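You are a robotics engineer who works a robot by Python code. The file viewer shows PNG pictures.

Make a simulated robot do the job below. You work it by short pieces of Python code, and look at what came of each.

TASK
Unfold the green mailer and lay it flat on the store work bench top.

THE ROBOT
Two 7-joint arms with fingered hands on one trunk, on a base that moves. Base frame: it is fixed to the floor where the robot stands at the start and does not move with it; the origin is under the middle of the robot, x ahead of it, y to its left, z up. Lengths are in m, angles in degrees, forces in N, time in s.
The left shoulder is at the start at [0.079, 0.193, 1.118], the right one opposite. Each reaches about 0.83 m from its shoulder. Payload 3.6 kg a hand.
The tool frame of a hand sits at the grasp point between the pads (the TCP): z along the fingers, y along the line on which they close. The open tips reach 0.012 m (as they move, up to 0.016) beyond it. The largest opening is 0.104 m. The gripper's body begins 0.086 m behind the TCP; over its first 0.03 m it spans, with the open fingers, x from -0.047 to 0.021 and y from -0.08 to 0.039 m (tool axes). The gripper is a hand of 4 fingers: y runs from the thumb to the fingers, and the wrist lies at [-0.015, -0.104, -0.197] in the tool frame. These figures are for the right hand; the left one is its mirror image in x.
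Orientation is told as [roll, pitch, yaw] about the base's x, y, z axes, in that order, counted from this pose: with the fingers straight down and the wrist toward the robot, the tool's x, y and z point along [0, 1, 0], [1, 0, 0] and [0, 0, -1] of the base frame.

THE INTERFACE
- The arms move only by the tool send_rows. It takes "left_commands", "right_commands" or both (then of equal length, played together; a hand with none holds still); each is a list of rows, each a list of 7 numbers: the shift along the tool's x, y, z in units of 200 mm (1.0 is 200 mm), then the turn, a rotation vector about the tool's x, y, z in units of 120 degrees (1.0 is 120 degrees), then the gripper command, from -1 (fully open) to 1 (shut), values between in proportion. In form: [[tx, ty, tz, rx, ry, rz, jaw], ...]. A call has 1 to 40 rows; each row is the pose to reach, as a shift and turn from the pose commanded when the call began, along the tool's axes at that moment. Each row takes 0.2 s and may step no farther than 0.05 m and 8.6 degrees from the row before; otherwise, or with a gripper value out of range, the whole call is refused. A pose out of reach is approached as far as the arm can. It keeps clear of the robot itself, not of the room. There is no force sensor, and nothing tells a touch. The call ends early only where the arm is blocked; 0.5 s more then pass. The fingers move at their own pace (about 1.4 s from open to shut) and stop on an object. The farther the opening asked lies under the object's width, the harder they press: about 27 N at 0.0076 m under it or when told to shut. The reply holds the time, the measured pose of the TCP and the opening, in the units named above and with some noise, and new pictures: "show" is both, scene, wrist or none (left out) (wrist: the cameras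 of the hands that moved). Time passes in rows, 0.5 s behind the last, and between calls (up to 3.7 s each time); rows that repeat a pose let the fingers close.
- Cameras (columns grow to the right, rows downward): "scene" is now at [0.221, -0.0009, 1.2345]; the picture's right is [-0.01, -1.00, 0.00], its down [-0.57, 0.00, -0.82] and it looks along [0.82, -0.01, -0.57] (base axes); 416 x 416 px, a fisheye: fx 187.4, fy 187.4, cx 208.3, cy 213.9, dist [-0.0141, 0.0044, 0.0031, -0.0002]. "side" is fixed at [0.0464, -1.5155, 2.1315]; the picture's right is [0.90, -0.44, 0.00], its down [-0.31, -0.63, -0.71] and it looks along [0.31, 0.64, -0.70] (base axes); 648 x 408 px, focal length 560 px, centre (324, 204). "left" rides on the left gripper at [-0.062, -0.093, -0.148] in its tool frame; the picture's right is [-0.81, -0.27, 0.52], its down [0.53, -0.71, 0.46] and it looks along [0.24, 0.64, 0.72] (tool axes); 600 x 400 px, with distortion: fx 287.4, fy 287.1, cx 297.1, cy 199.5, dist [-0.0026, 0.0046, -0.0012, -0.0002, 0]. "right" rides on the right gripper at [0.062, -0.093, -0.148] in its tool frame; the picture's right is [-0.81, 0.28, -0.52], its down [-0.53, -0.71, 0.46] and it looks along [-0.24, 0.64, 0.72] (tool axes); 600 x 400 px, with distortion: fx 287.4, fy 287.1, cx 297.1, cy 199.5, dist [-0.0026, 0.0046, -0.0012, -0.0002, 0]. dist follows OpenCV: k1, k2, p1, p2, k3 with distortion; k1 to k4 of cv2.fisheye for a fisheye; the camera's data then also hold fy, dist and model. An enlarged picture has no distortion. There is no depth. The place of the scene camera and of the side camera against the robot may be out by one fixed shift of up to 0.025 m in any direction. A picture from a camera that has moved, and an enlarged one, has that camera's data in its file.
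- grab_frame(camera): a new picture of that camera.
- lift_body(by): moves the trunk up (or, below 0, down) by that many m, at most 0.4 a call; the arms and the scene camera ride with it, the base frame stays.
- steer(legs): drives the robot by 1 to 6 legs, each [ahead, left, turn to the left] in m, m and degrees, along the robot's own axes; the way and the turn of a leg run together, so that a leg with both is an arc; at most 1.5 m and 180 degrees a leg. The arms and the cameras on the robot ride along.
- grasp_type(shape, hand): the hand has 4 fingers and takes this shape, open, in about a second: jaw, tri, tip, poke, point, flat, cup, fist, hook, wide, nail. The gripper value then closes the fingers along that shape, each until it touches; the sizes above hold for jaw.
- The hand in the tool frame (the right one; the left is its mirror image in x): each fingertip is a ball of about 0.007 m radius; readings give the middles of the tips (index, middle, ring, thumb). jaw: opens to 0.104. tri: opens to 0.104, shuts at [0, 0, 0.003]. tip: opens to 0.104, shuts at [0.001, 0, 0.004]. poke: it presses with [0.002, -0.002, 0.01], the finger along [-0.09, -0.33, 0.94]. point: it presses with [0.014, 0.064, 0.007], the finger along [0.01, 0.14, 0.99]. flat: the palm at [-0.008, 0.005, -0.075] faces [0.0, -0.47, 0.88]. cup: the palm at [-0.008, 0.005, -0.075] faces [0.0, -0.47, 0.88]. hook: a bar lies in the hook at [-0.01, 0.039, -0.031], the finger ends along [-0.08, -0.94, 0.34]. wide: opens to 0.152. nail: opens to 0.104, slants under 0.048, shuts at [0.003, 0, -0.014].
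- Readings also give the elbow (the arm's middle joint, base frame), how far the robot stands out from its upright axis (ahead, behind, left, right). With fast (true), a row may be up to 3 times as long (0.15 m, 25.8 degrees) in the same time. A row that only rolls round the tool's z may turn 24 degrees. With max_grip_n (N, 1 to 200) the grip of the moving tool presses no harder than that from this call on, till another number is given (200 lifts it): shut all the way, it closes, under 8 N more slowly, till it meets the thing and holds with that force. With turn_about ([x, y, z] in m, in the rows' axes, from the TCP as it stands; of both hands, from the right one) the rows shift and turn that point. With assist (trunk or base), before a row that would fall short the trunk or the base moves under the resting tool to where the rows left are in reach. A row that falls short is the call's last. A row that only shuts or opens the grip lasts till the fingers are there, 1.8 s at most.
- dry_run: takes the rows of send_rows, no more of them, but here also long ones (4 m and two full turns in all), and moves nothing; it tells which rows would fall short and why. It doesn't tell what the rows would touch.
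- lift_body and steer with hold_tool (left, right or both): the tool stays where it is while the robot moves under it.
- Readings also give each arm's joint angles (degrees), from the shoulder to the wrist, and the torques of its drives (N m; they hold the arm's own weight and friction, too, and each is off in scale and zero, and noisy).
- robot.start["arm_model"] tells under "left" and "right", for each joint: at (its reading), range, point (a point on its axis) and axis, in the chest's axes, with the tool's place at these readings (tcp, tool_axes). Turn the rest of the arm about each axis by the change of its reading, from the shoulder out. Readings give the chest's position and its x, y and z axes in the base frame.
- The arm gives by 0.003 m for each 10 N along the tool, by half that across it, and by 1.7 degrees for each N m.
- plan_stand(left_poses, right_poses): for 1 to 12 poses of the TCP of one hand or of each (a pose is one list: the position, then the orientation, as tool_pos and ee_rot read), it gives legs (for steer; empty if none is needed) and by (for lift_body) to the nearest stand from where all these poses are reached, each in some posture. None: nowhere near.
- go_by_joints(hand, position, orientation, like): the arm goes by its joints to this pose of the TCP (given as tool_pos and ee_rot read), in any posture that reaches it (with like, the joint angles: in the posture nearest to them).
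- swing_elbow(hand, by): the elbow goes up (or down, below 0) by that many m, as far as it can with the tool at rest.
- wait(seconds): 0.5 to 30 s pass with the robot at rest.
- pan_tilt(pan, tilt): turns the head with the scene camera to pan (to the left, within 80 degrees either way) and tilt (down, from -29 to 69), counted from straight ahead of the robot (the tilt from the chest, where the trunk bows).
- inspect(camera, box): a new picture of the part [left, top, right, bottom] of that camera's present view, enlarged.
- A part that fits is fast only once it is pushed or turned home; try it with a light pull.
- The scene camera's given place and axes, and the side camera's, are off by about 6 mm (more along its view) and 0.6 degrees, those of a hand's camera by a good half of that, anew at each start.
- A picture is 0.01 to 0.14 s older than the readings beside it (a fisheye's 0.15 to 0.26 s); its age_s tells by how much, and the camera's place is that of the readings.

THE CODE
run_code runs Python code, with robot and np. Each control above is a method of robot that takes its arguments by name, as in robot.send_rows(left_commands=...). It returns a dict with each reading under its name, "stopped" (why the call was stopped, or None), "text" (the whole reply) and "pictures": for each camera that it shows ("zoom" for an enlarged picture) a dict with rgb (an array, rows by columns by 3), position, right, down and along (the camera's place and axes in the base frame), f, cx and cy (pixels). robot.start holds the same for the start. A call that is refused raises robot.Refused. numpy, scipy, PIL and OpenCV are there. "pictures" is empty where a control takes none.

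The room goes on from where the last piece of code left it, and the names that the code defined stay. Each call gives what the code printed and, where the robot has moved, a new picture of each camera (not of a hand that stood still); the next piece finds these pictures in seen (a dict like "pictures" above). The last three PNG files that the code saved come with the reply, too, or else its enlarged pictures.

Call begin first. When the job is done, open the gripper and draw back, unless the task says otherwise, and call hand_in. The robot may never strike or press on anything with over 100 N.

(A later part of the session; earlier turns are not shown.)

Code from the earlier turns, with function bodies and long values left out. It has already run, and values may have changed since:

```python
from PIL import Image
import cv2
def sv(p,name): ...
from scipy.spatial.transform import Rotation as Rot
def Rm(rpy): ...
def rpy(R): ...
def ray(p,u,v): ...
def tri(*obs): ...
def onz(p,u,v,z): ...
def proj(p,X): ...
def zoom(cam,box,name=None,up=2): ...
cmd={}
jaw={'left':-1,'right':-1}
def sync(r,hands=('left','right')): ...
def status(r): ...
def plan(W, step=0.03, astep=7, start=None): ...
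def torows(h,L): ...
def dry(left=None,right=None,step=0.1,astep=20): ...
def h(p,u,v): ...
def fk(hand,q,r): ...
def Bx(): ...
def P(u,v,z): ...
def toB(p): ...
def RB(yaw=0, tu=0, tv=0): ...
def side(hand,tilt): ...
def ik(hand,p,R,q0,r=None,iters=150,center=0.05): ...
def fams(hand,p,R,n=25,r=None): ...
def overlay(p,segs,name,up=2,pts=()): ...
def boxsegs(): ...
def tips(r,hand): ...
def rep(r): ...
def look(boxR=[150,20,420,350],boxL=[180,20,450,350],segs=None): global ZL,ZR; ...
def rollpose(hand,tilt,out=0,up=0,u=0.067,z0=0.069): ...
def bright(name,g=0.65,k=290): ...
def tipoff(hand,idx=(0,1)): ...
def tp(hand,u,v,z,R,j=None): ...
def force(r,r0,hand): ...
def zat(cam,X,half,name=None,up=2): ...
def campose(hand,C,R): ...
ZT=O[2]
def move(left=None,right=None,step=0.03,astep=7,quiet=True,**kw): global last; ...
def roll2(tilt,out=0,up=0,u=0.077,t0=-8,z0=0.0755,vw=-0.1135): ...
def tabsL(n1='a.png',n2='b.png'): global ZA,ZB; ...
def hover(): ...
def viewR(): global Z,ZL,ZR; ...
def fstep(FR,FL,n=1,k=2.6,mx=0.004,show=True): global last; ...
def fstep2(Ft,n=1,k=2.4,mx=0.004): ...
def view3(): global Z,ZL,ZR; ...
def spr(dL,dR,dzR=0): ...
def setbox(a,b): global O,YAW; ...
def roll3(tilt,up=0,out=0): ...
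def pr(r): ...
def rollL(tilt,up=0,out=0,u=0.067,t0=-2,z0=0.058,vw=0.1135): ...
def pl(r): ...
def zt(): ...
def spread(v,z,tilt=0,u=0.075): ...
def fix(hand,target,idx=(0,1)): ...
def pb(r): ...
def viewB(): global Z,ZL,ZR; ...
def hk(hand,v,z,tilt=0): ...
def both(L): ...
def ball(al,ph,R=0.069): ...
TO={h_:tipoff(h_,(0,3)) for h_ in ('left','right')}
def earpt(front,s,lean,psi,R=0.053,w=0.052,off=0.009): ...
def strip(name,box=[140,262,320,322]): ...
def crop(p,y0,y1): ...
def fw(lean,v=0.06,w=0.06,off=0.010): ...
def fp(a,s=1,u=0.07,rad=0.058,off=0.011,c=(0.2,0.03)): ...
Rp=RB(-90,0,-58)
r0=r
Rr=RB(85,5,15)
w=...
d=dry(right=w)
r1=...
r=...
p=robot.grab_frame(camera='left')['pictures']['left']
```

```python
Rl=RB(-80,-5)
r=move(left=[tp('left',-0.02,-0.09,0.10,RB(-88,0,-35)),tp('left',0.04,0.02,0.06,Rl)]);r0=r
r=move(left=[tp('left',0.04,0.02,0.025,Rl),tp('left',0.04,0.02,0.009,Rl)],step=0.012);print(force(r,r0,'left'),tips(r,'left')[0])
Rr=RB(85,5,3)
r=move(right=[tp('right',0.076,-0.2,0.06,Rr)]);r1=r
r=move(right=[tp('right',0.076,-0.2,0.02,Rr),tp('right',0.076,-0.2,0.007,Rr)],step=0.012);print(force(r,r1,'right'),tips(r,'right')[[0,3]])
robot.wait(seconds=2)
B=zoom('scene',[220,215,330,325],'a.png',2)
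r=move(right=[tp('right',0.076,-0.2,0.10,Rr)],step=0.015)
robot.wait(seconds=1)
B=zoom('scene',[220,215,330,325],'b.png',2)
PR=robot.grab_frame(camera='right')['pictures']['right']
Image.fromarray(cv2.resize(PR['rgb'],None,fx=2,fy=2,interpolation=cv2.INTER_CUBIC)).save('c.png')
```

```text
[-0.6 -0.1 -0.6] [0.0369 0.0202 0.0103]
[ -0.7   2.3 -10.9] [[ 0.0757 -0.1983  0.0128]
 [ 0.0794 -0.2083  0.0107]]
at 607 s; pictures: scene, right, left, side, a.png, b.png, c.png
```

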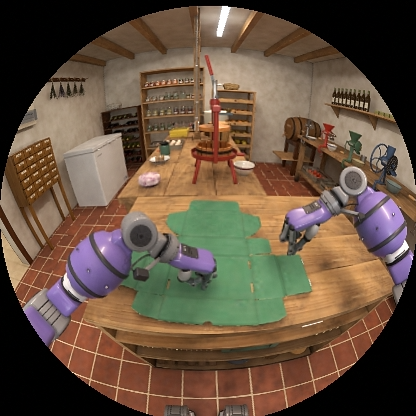

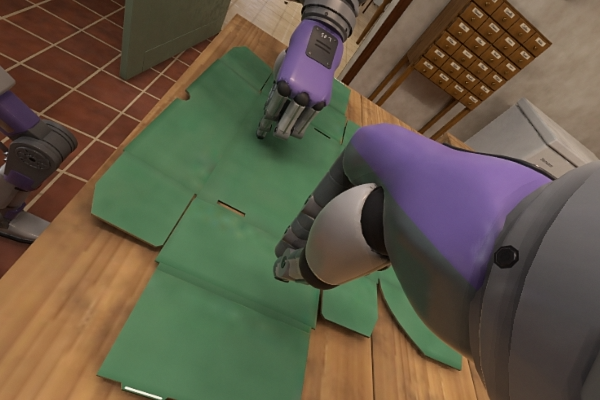

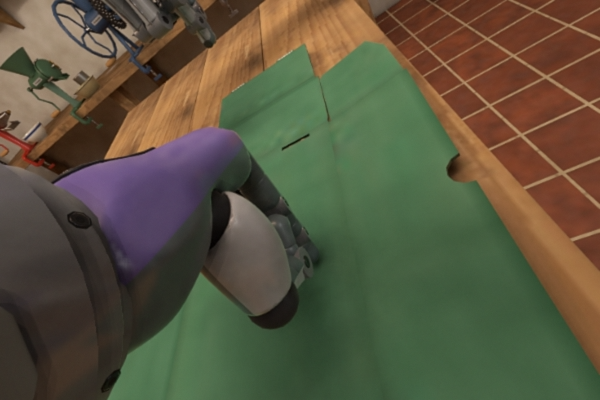

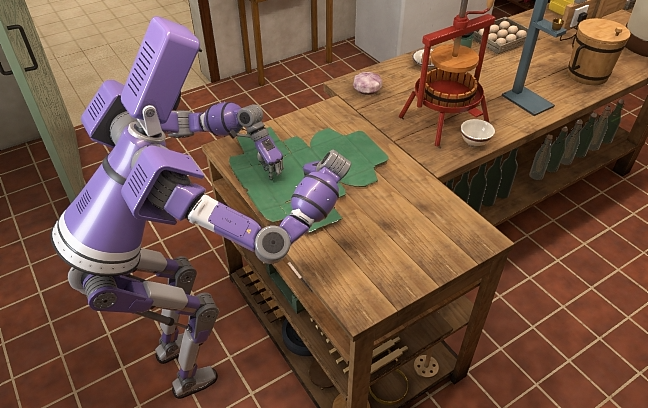

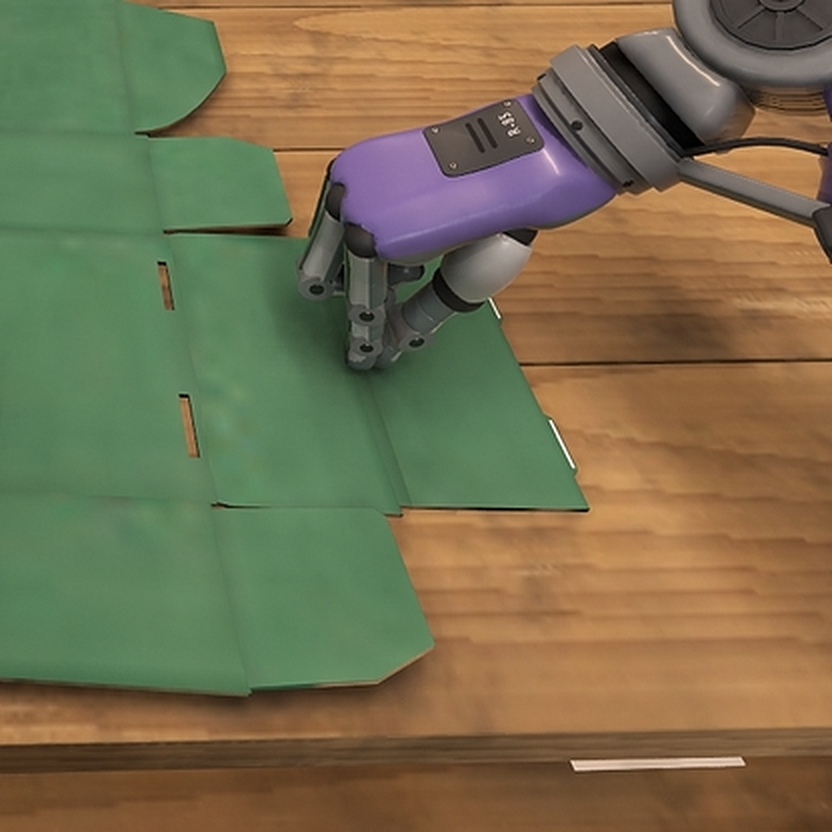

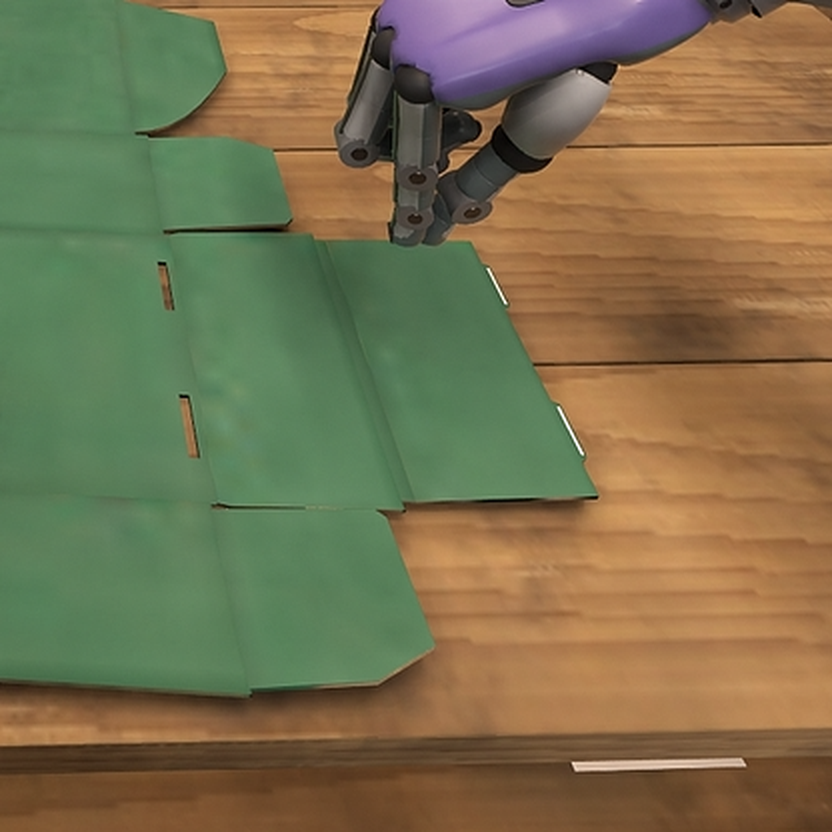

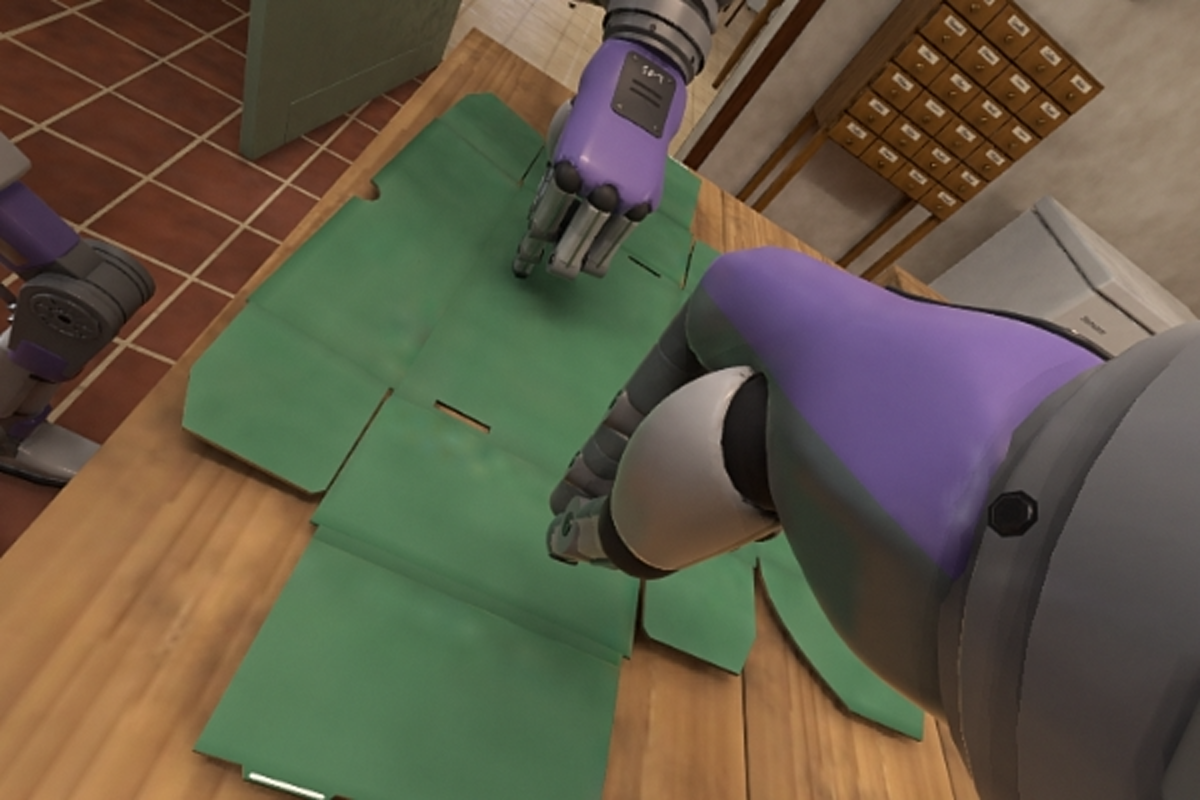

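```python
c1=onz(PR,393/2,388/2,0.819);c2=onz(PR,522/2,186/2,0.819);c3=onz(PR,682/2,290/2,0.819);s0=onz(PR,436/2,402/2,0.819);s1=onz(PR,489/2,430/2,0.819)
print([toB(x) for x in (c1,c2,c3,s0,s1)])
r=move(left=[tp('left',0.04,0.02,0.007,Rl)]);print(force(r,r0,'left'),tips(r,'left')[0])
for yaw in (60,40,20):
    Rr=RB(yaw,0,-5)
    print(yaw);dry(right=[tp('right',0.2,-0.16,0.06,Rr),tp('right',0.2,-0.16,0.007,Rr),tp('right',0.215,-0.04,0.04,Rr),tp('right',0.215,-0.04,0.007,Rr)])
```

```text
[array([ 0.0017, -0.1109, -0.0015]), array([ 0.0105,  0.1212, -0.0015]), array([ 0.1653,  0.1122, -0.0015]), array([ 0.0238, -0.1072, -0.0015]), array([ 0.055 , -0.1088, -0.0015])]
[-0.9  0.3 -4.5] [0.0387 0.0207 0.0103]
60
every row is in reach
right fingertips at the last pose, as now bent (base frame): [[0.692, -0.152, 0.826], [0.694, -0.164, 0.883], [0.707, -0.173, 0.892], [0.693, -0.163, 0.827]]
40
every row is in reach
right fingertips at the last pose, as now bent (base frame): [[0.694, -0.153, 0.827], [0.691, -0.167, 0.882], [0.7, -0.179, 0.891], [0.69, -0.163, 0.827]]
20
every row is in reach
right fingertips at the last pose, as now bent (base frame): [[0.695, -0.154, 0.827], [0.688, -0.168, 0.882], [0.692, -0.183, 0.89], [0.688, -0.163, 0.827]]
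at 608 s; pictures: scene, side
```

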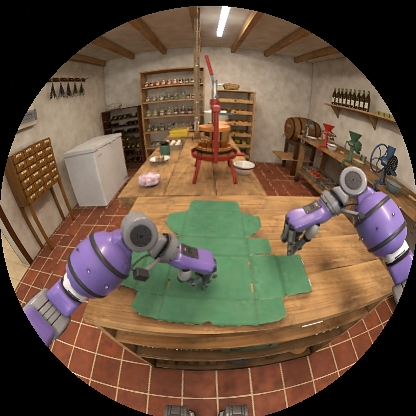

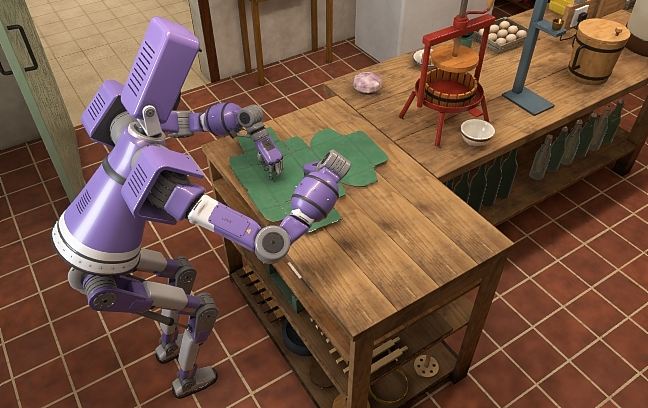

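```python
O=P(0.005,0.006,0);YAW=2.6
Rr=RB(55,0,-3)
r=move(right=[tp('right',0.195,-0.163,0.06,Rr)]);r1=r
r=move(right=[tp('right',0.195,-0.163,0.02,Rr),tp('right',0.195,-0.163,0.008,Rr)],step=0.012);print(force(r,r1,'right'),tips(r,'right')[[0,3]])
robot.wait(seconds=1.5)
r=move(right=[tp('right',0.195,-0.163,0.04,Rr),tp('right',0.22,-0.06,0.04,Rr)],step=0.025);r1=r
r=move(right=[tp('right',0.22,-0.06,0.02,Rr),tp('right',0.22,-0.06,0.007,Rr)],step=0.012);print(force(r,r1,'right'),tips(r,'right')[[0,3]])
robot.wait(seconds=2)
A1=zat('side',P(0.25,0.0,0.0),80,'a.png',2)
r=move(right=[tp('right',0.22,-0.06,0.04,Rr),tp('right',0.10,-0.12,0.09,RB(70,3,0))],step=0.025)
A1=zat('side',P(0.25,0.0,0.0),80,'b.png',2)
```

```text
[-1.1  0.3 -5.4] [[ 0.1953 -0.159   0.0113]
 [ 0.1962 -0.1697  0.0117]]
[ 1.8  1.2 -8.4] [[ 0.2192 -0.0565  0.0111]
 [ 0.218  -0.0659  0.0129]]
at 622 s; pictures: scene, right, side, a.png, b.png
```

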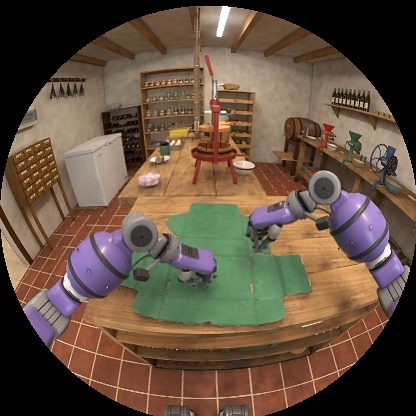

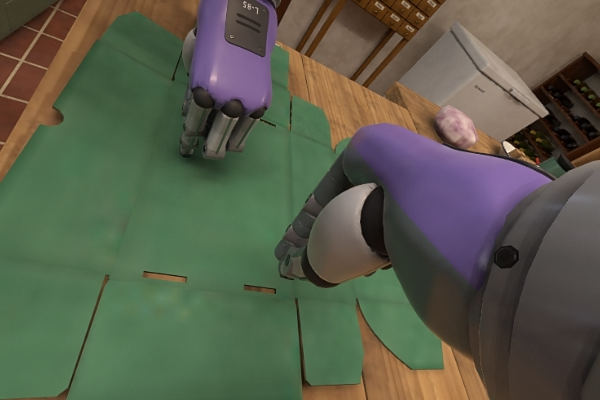

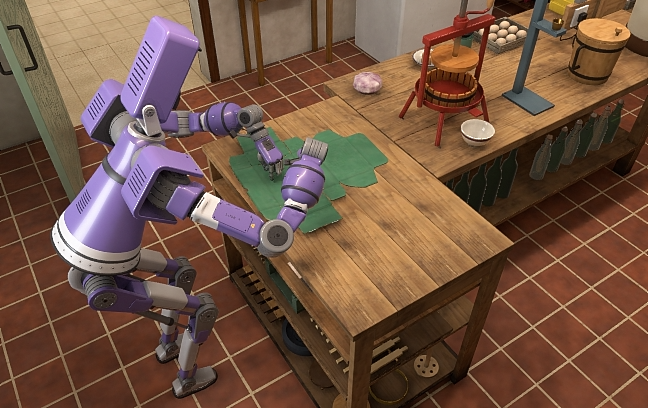

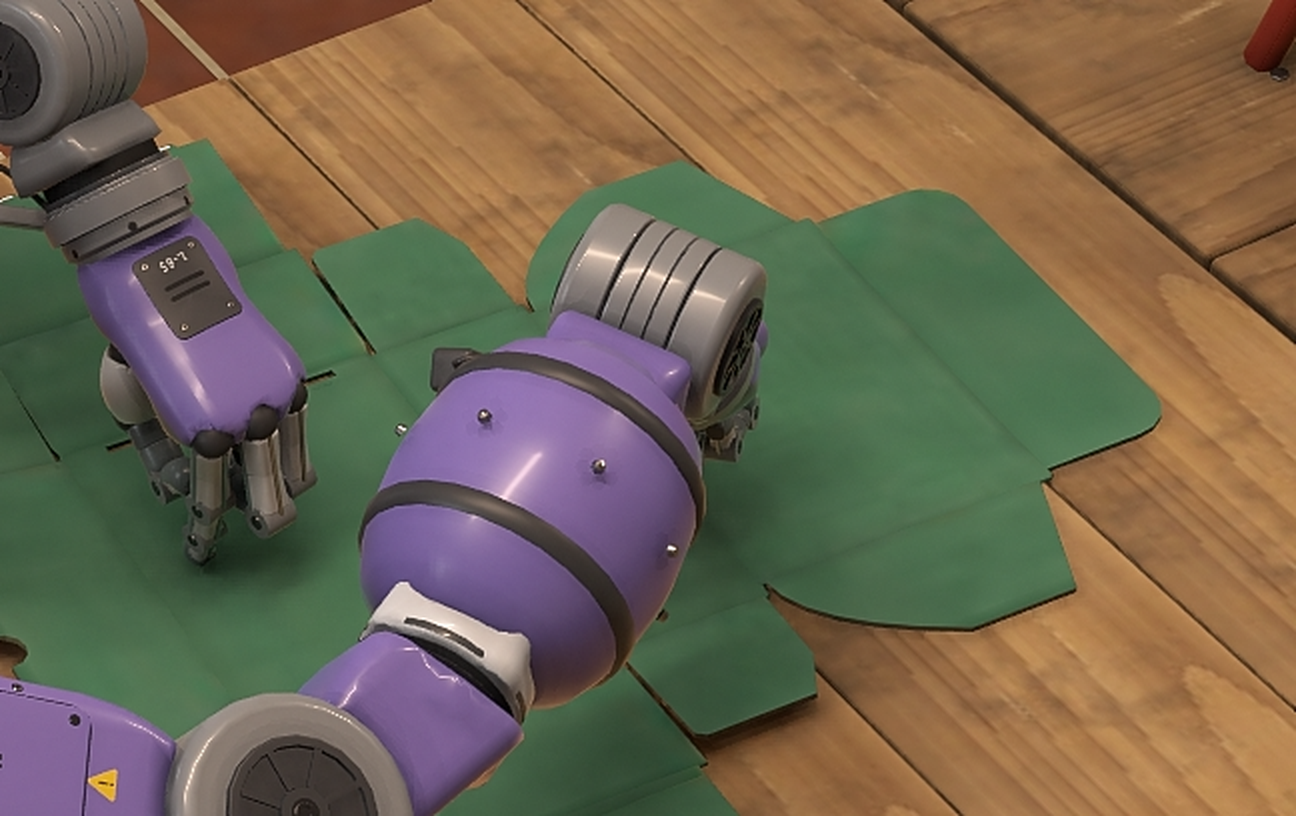

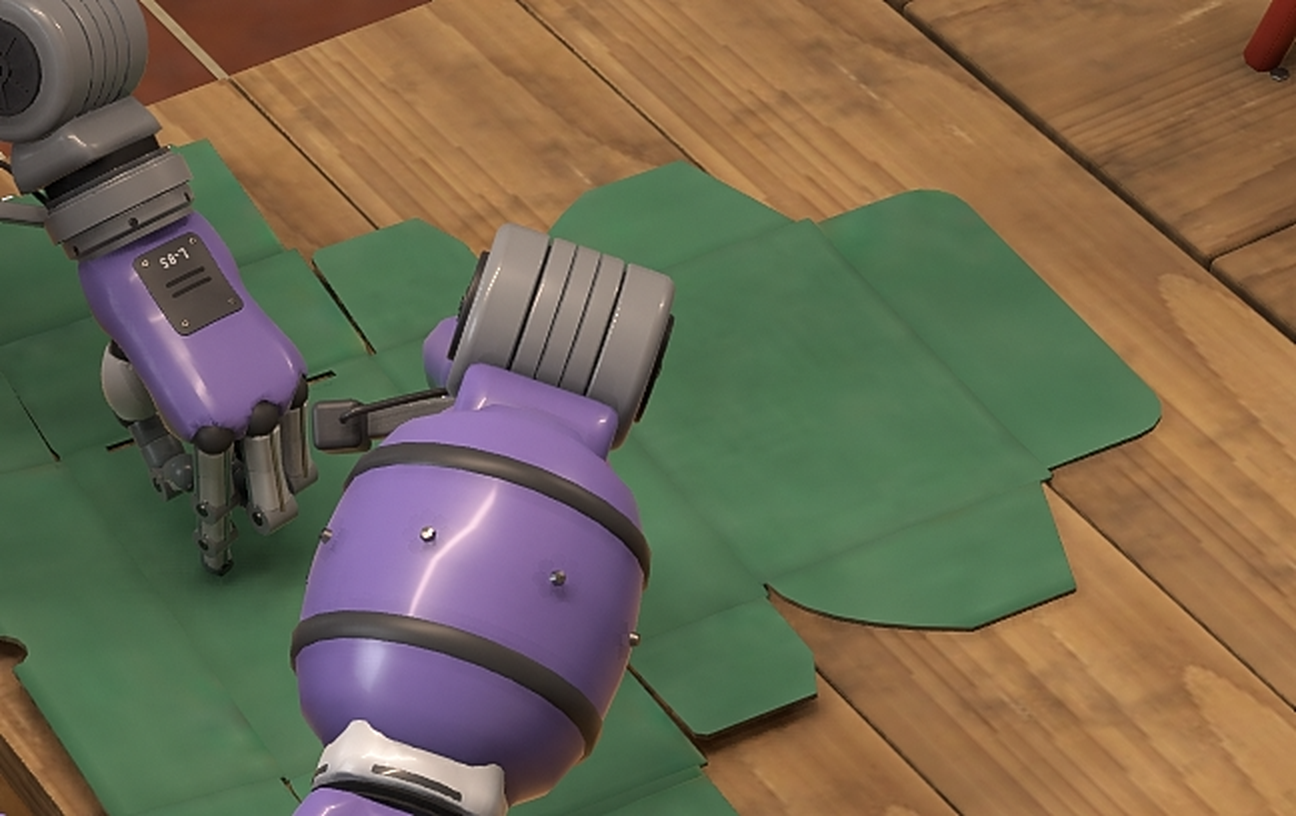

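```python
Rl=RB(-80,-5);Rr=RB(80,5)
r=move(left=[tp('left',0.035,0.018,0.04,Rl),tp('left',0.08,0.085,0.06,Rl)],step=0.025)
r=robot.grasp_type(shape='tip',hand='left');jaw['left']=-1;last=r;sync(r,['left'])
r=move(left=[(cmd['left'][0],cmd['left'][1],1.0)]);TO['left']=tipoff('left',(0,3));TO['right']=tipoff('right',(0,3))
def two(z,u=0.09,v=0.085): return dict(left=[tp('left',u,v,z,RB(-80,-5))],right=[tp('right',u,-v,z,RB(80,5))])
r=move(**two(0.035));r0=r
r=move(**two(0.015),step=0.01);r=move(**two(0.0085),step=0.01)
print(force(r,r0,'left'),tips(r,'left')[[0,3]],force(r,r0,'right'),tips(r,'right')[[0,3]])
B0=zoom('scene',[100,190,320,340],'a.png',2)
O0=np.array([0.484,-0.094,ZT]);Bb=Rot.from_euler('z',6.8,degrees=True).as_matrix()
def bench(): return (Bb.T@(O-O0)).round(4),YAW
print(bench())
def slide(du,dv,dyaw,z=0.0085,n=4,u=0.09,v=0.085):
    global O,YAW
    L=[];Rr_=[];Oa=O.copy();Ya=YAW
    for k in range(1,n+1):
        O=Oa+Bb@np.array([du,dv,0])*k/n;YAW=Ya+dyaw*k/n
        t=two(z,u,v);L+=t['left'];Rr_+=t['right']
    return move(left=L,right=Rr_,step=0.01)
r=slide(-0.02,-0.008,4.2);print(bench())
print(force(r,r0,'left'),tips(r,'left')[[0,3]],force(r,r0,'right'),tips(r,'right')[[0,3]])
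B1=zoom('scene',[100,190,320,340],'b.png',2)
```

```text
[ 0.1 -2.7 -8.6] [[0.0895 0.0823 0.0129]
 [0.0898 0.0936 0.0119]] [ 0.7  1.3 -6. ] [[ 0.084  -0.0839  0.0114]
 [ 0.0946 -0.0872  0.0133]]
(array([-0.0078, -0.0332,  0.    ]), 2.6)
(array([-0.0278, -0.0412,  0.    ]), 6.800000000000001)
[-1.6 -1.8 -7.7] [[0.0879 0.0816 0.0108]
 [0.0939 0.0886 0.0111]] [-3.2 -0.6 -6.7] [[ 0.0853 -0.0837  0.0116]
 [ 0.0942 -0.0866  0.0129]]
at 636 s; pictures: scene, right, left, side, a.png, b.png
```

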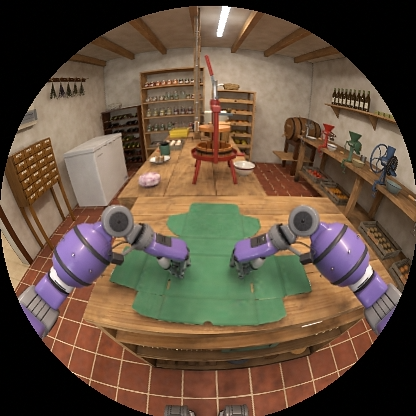

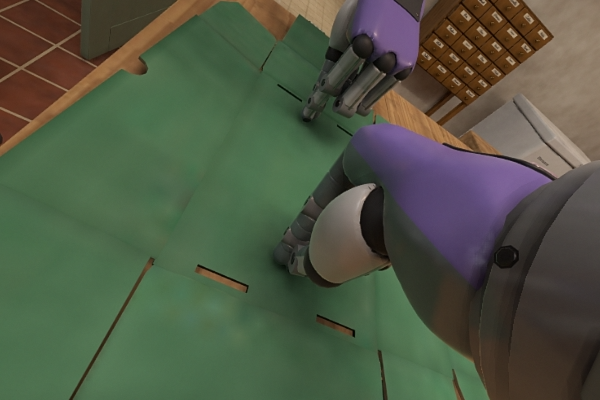

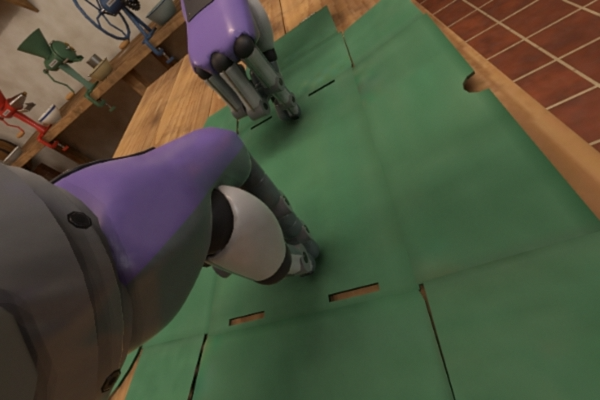

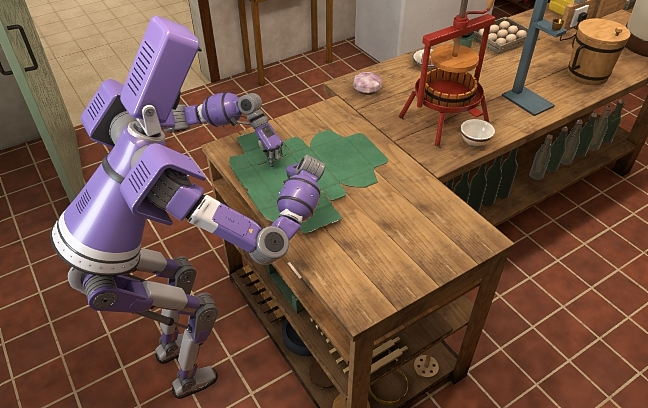

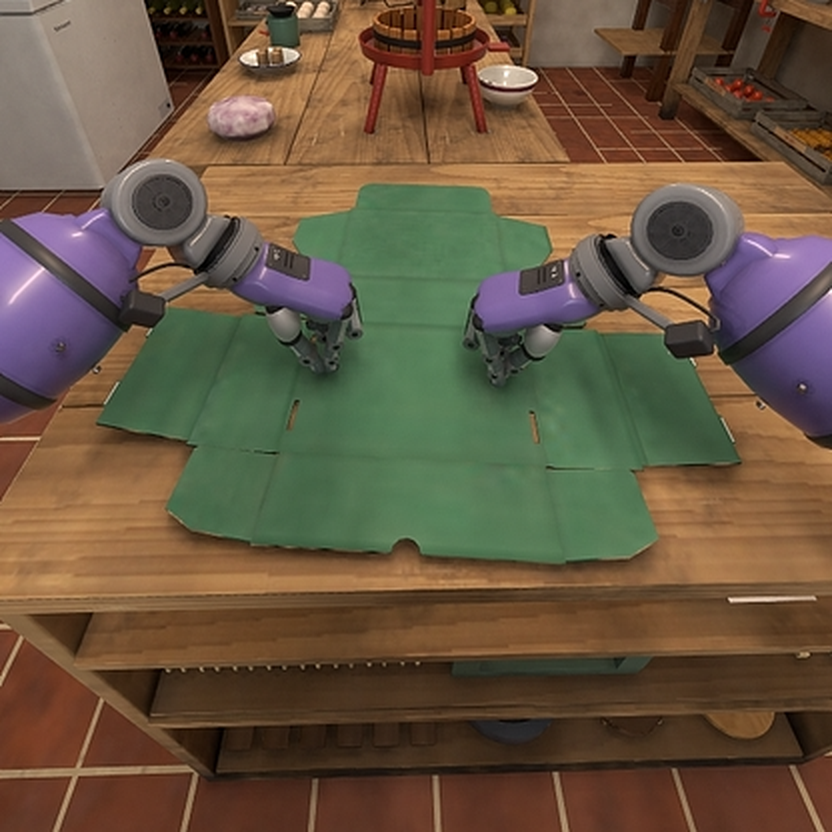

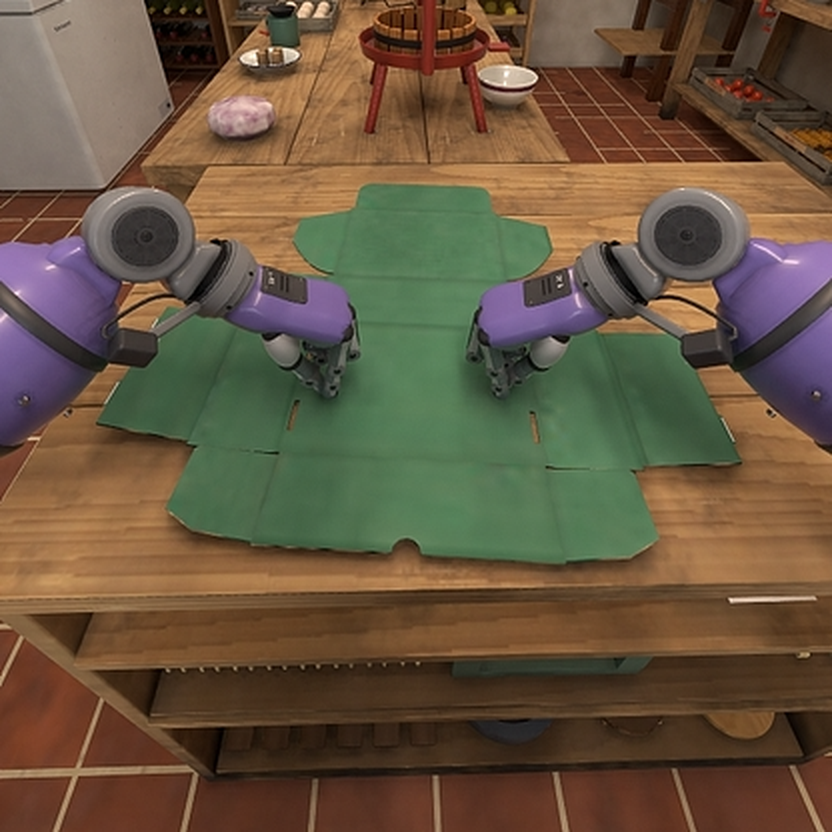

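```python
r=move(**two(0.04),step=0.015)
O=O0+Bb@np.array([-0.0078,-0.0332,0]);YAW=2.6
r=move(left=[tp('left',0.16,0.24,0.12,RB(-65,0))],right=[tp('right',0.16,-0.24,0.12,RB(65,0))]);sync(r)
A=zoom('side',[215,110,405,290],'a.png',2)
B=zoom('scene',[90,190,340,345],'b.png',2)
```

```text
at 642 s; pictures: scene, right, left, side, a.png, b.png
```

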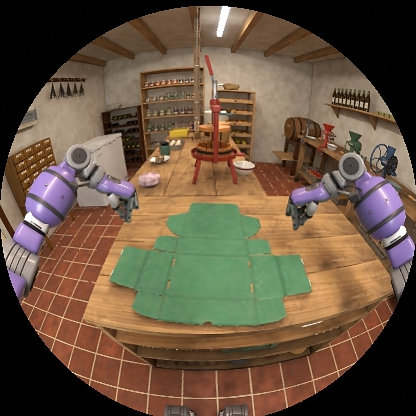

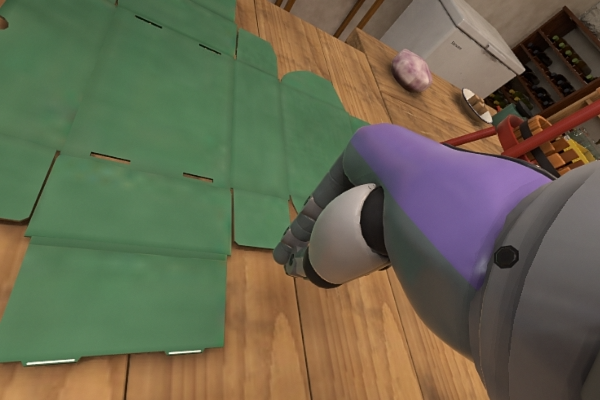

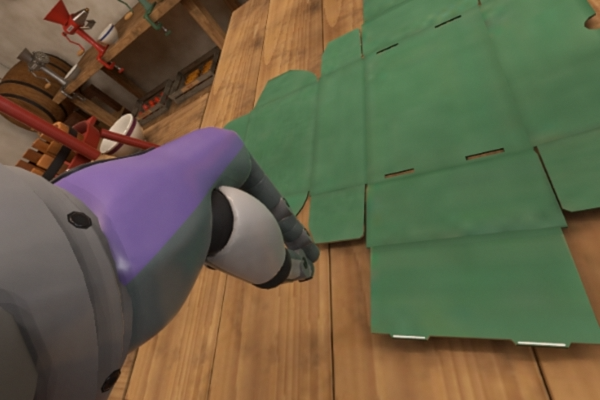

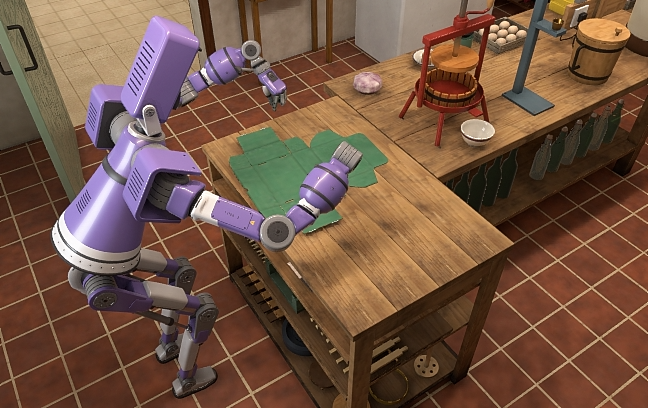

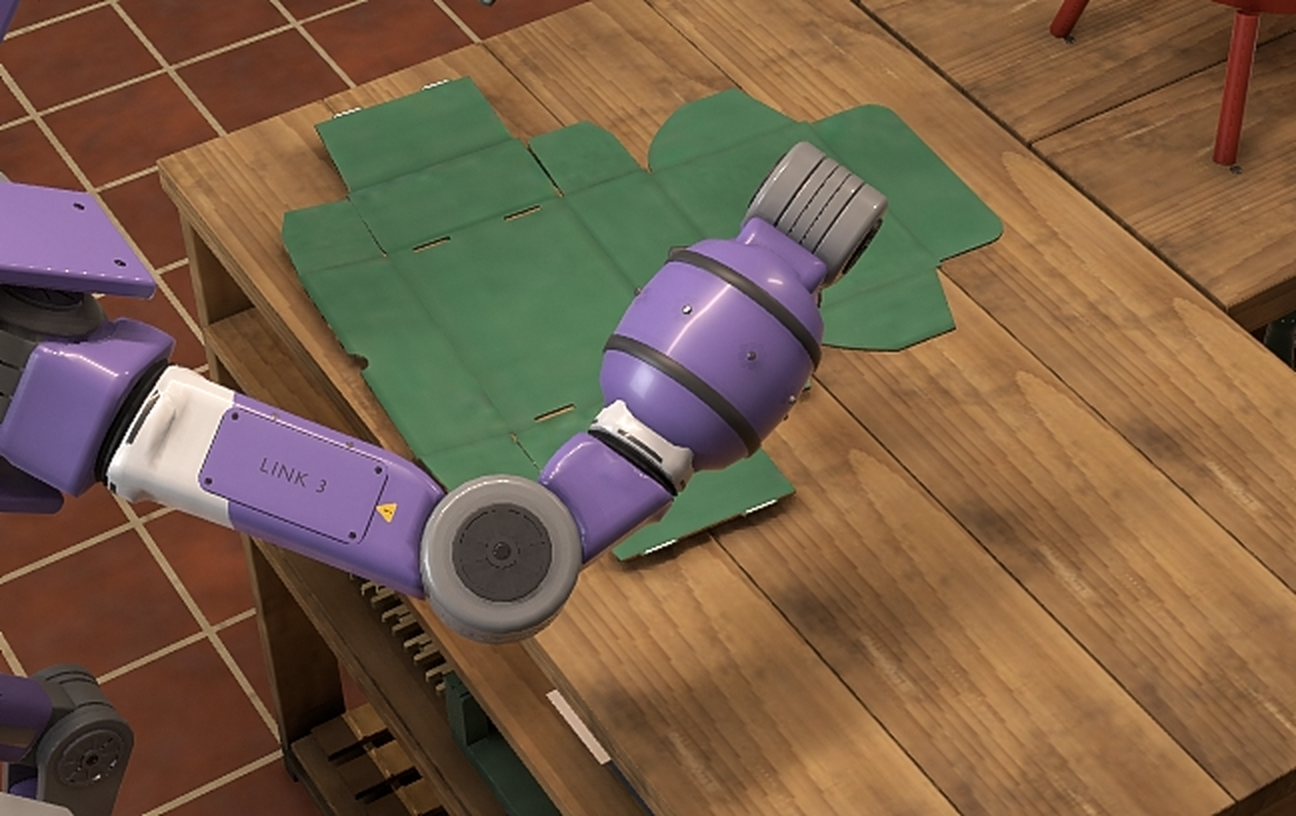

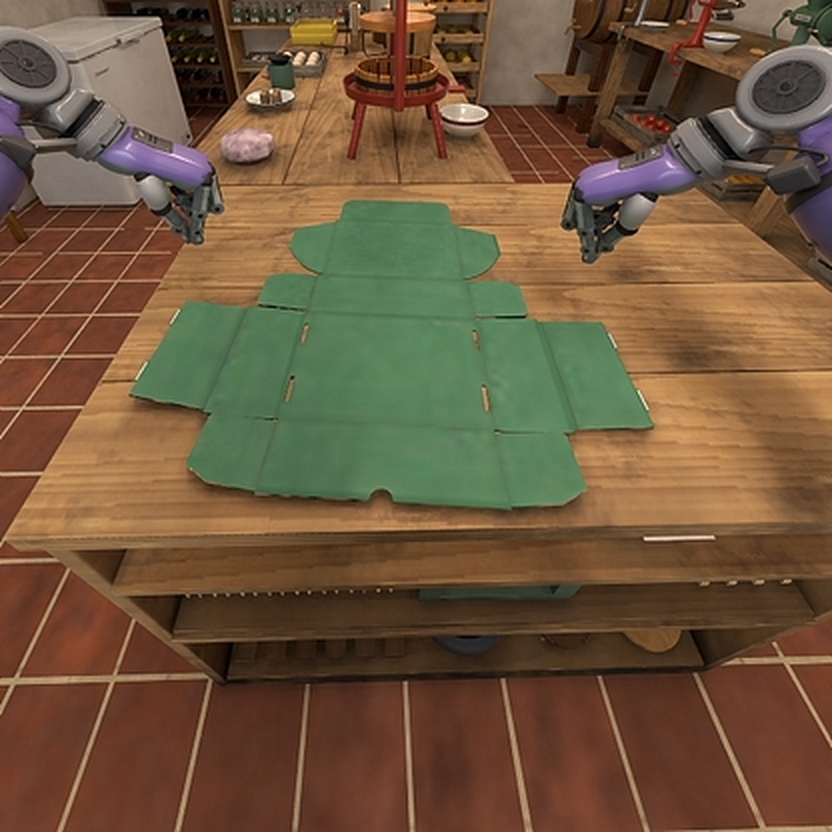

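```python
PL=seen['left'];PR=seen['right']
for nm,p,q,z in [('L corner B',PL,(367,185),0.819),('L corner F',PL,(536,147),0.819),('L flapB',PL,(372,332),0.827),('R corner B',PR,(232,188),0.819),('R corner F',PR,(58,151),0.819),('R flapB',PR,(224,346),0.826)]:
    print(nm,toB(onz(p,*q,z)))
def pegs(u,z,v=0.235,yaw=78): return dict(left=[tp('left',u,v,z,RB(-yaw,0,-2))],right=[tp('right',u,-v,z,RB(yaw,0,-2))])
d=dry(**pegs(0.176,0.008))
if 'every row is in reach' in d['text']:
    r=move(**pegs(0.176,0.035));r0=r
    TO['left']=tipoff('left',(0,3));TO['right']=tipoff('right',(0,3))
    r=move(**pegs(0.176,0.0105),step=0.01)
    print(force(r,r0,'left'),tips(r,'left')[[0,3]],force(r,r0,'right'),tips(r,'right')[[0,3]])
B=zoom('scene',[90,190,340,345],'b.png',2)
```

```text
L corner B [ 0.1569  0.1166 -0.0015]
L corner F [ 0.0019  0.1147 -0.0015]
L flapB [0.1533 0.2726 0.0065]
R corner B [ 0.156  -0.1161 -0.0015]
R corner F [-0.0017 -0.1169 -0.0015]
R flapB [ 0.1503 -0.2784  0.0055]
every row is in reach
left fingertips at the last pose, as now bent (base frame): [[0.645, 0.116, 0.829], [0.654, 0.123, 0.879], [0.668, 0.13, 0.888], [0.652, 0.124, 0.829]]
right fingertips at the last pose, as now bent (base frame): [[0.662, -0.354, 0.828], [0.671, -0.359, 0.878], [0.686, -0.365, 0.887], [0.672, -0.357, 0.829]]
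[ 0.3 -0.4 -0.5] [[0.1775 0.2312 0.0112]
 [0.1831 0.2394 0.0106]] [-0.   0.  -0.4] [[ 0.1701 -0.2354  0.0106]
 [ 0.178  -0.24    0.0109]]
at 647 s; pictures: scene, right, left, side, b.png
```

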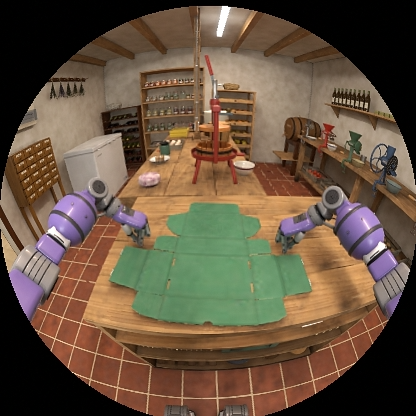

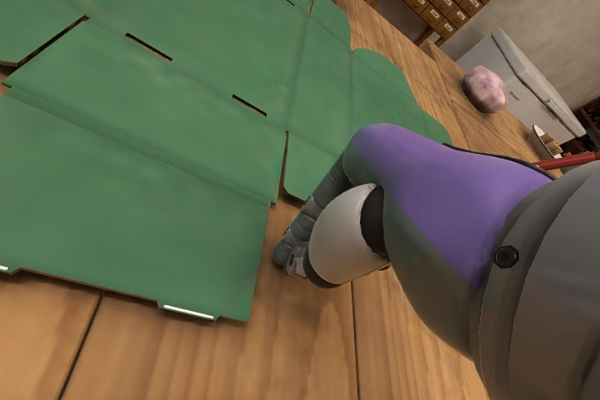

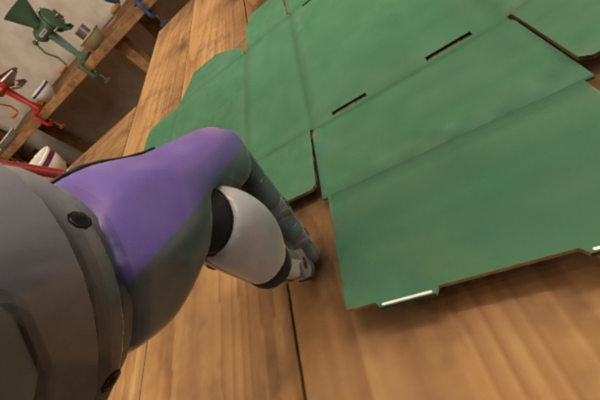

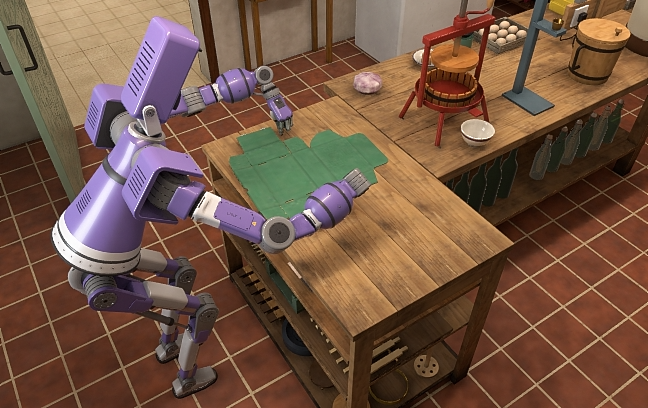

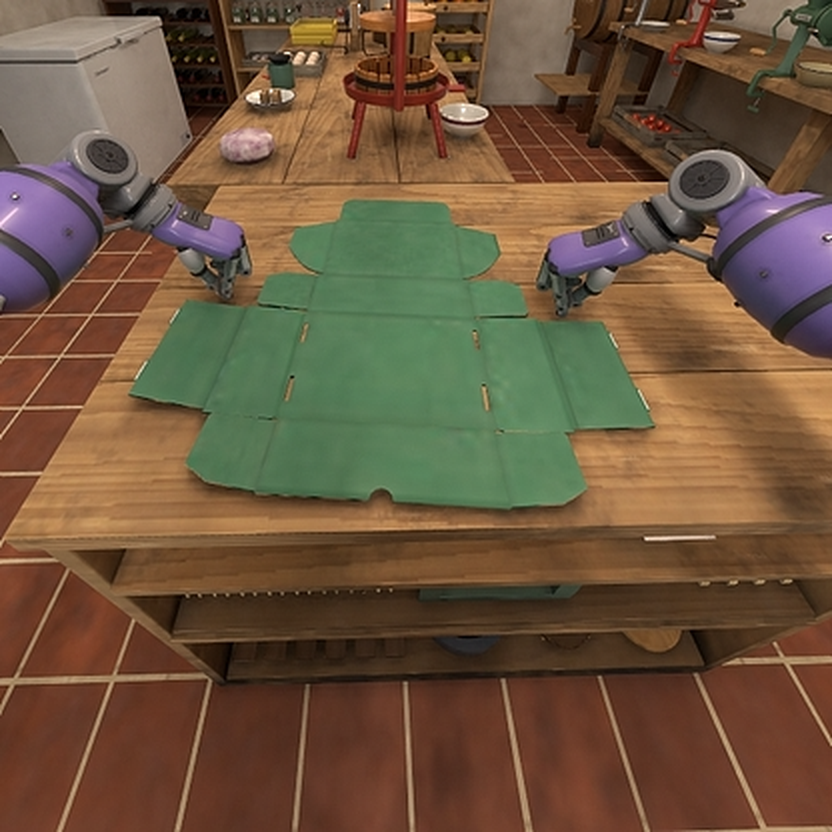

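```python
TO['left']=tipoff('left',(0,));TO['right']=tipoff('right',(0,))
def pslide(ub,vb,yaw,u,z=0.0095,n=5,**kw):
    global O,YAW
    L=[];Rr_=[];Oa=O.copy();Ya=YAW;Ob=O0+Bb@np.array([ub,vb,0])
    for k in range(1,n+1):
        O=Oa+(Ob-Oa)*k/n;YAW=Ya+(yaw-Ya)*k/n
        t=pegs(u,z,**kw);L+=t['left'];Rr_+=t['right']
    return move(left=L,right=Rr_,step=0.008)
r=move(**pegs(0.160,0.0095),step=0.006)
r=pslide(-0.045,-0.045,6.8,0.159)
print(force(r,r0,'left'),tips(r,'left')[[0,3]],force(r,r0,'right'),tips(r,'right')[[0,3]])
B=zoom('scene',[90,190,340,345],'b.png',2)
```

```text
[-1.   0.8 -2.7] [[0.1622 0.2351 0.008 ]
 [0.1693 0.2435 0.0097]] [-0.8 -0.7  0.5] [[ 0.1577 -0.2353  0.0099]
 [ 0.1665 -0.24    0.011 ]]
at 653 s; pictures: scene, right, left, side, b.png
```

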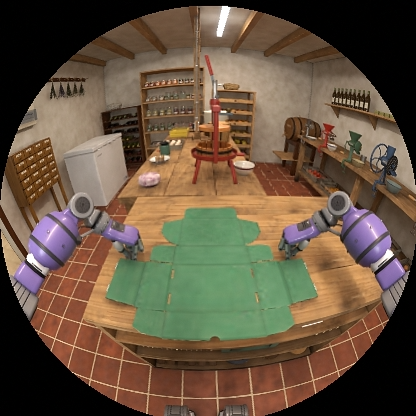

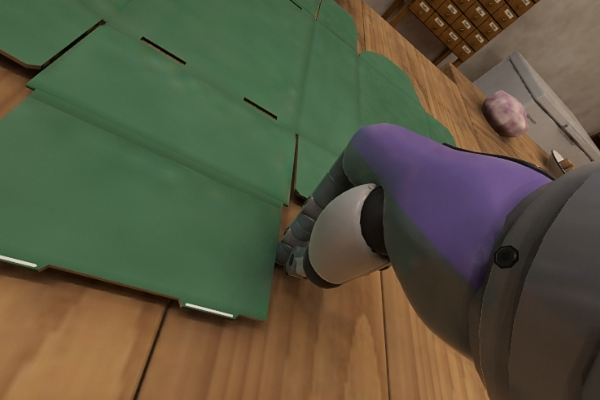

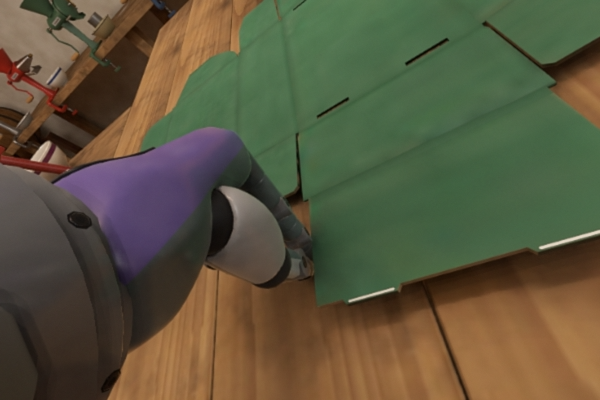

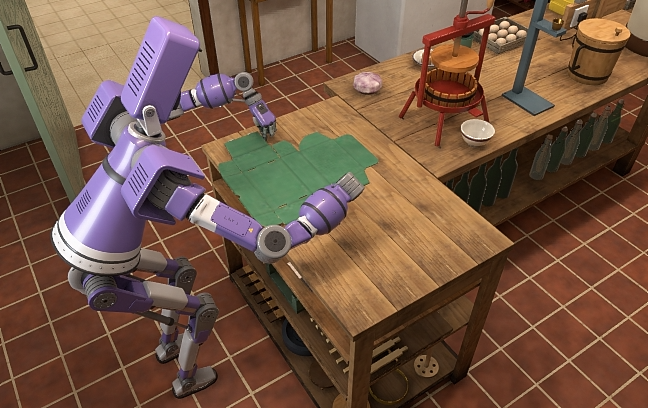

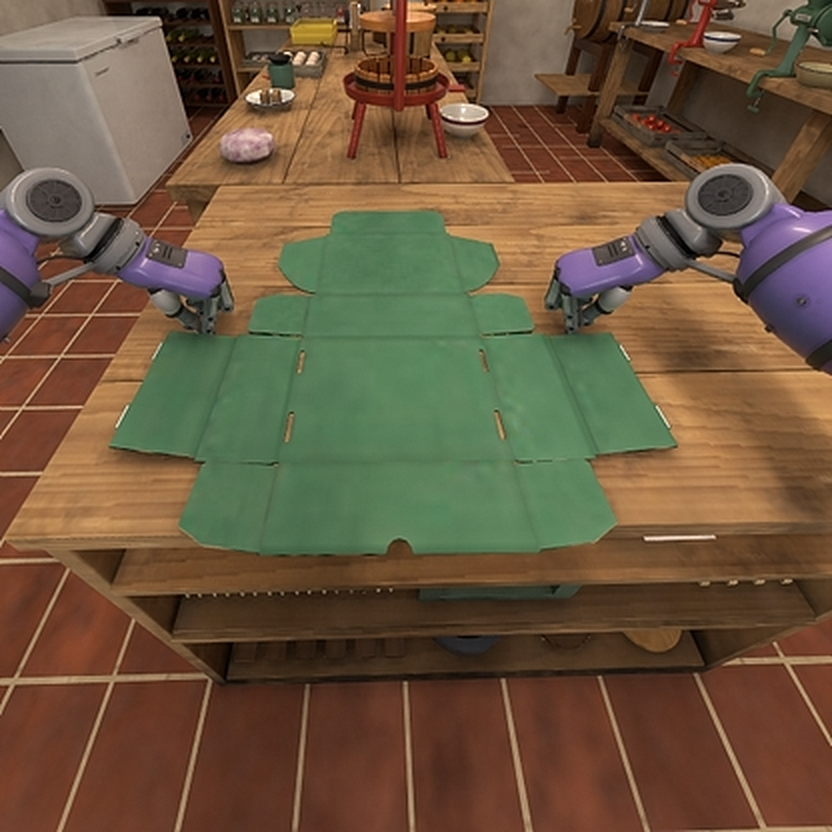

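```python
r=pslide(-0.103,-0.045,6.8,0.159,z=0.010,n=7)
print(force(r,r0,'left'),tips(r,'left')[[0,3]],force(r,r0,'right'),tips(r,'right')[[0,3]])
r=move(**pegs(0.168,0.012),step=0.008);r=move(**pegs(0.165,0.06),step=0.02)
B=zoom('scene',[90,200,340,365],'b.png',2)
A=zoom('side',[190,110,390,290],'a.png',2)
```

```text
[0.4 1.8 0.2] [[0.1591 0.2372 0.0071]
 [0.1697 0.2417 0.0086]] [-0.9 -1.1 -0.6] [[ 0.1592 -0.2344  0.0089]
 [ 0.1674 -0.2384  0.0091]]
at 661 s; pictures: scene, right, left, side, b.png, a.png
```

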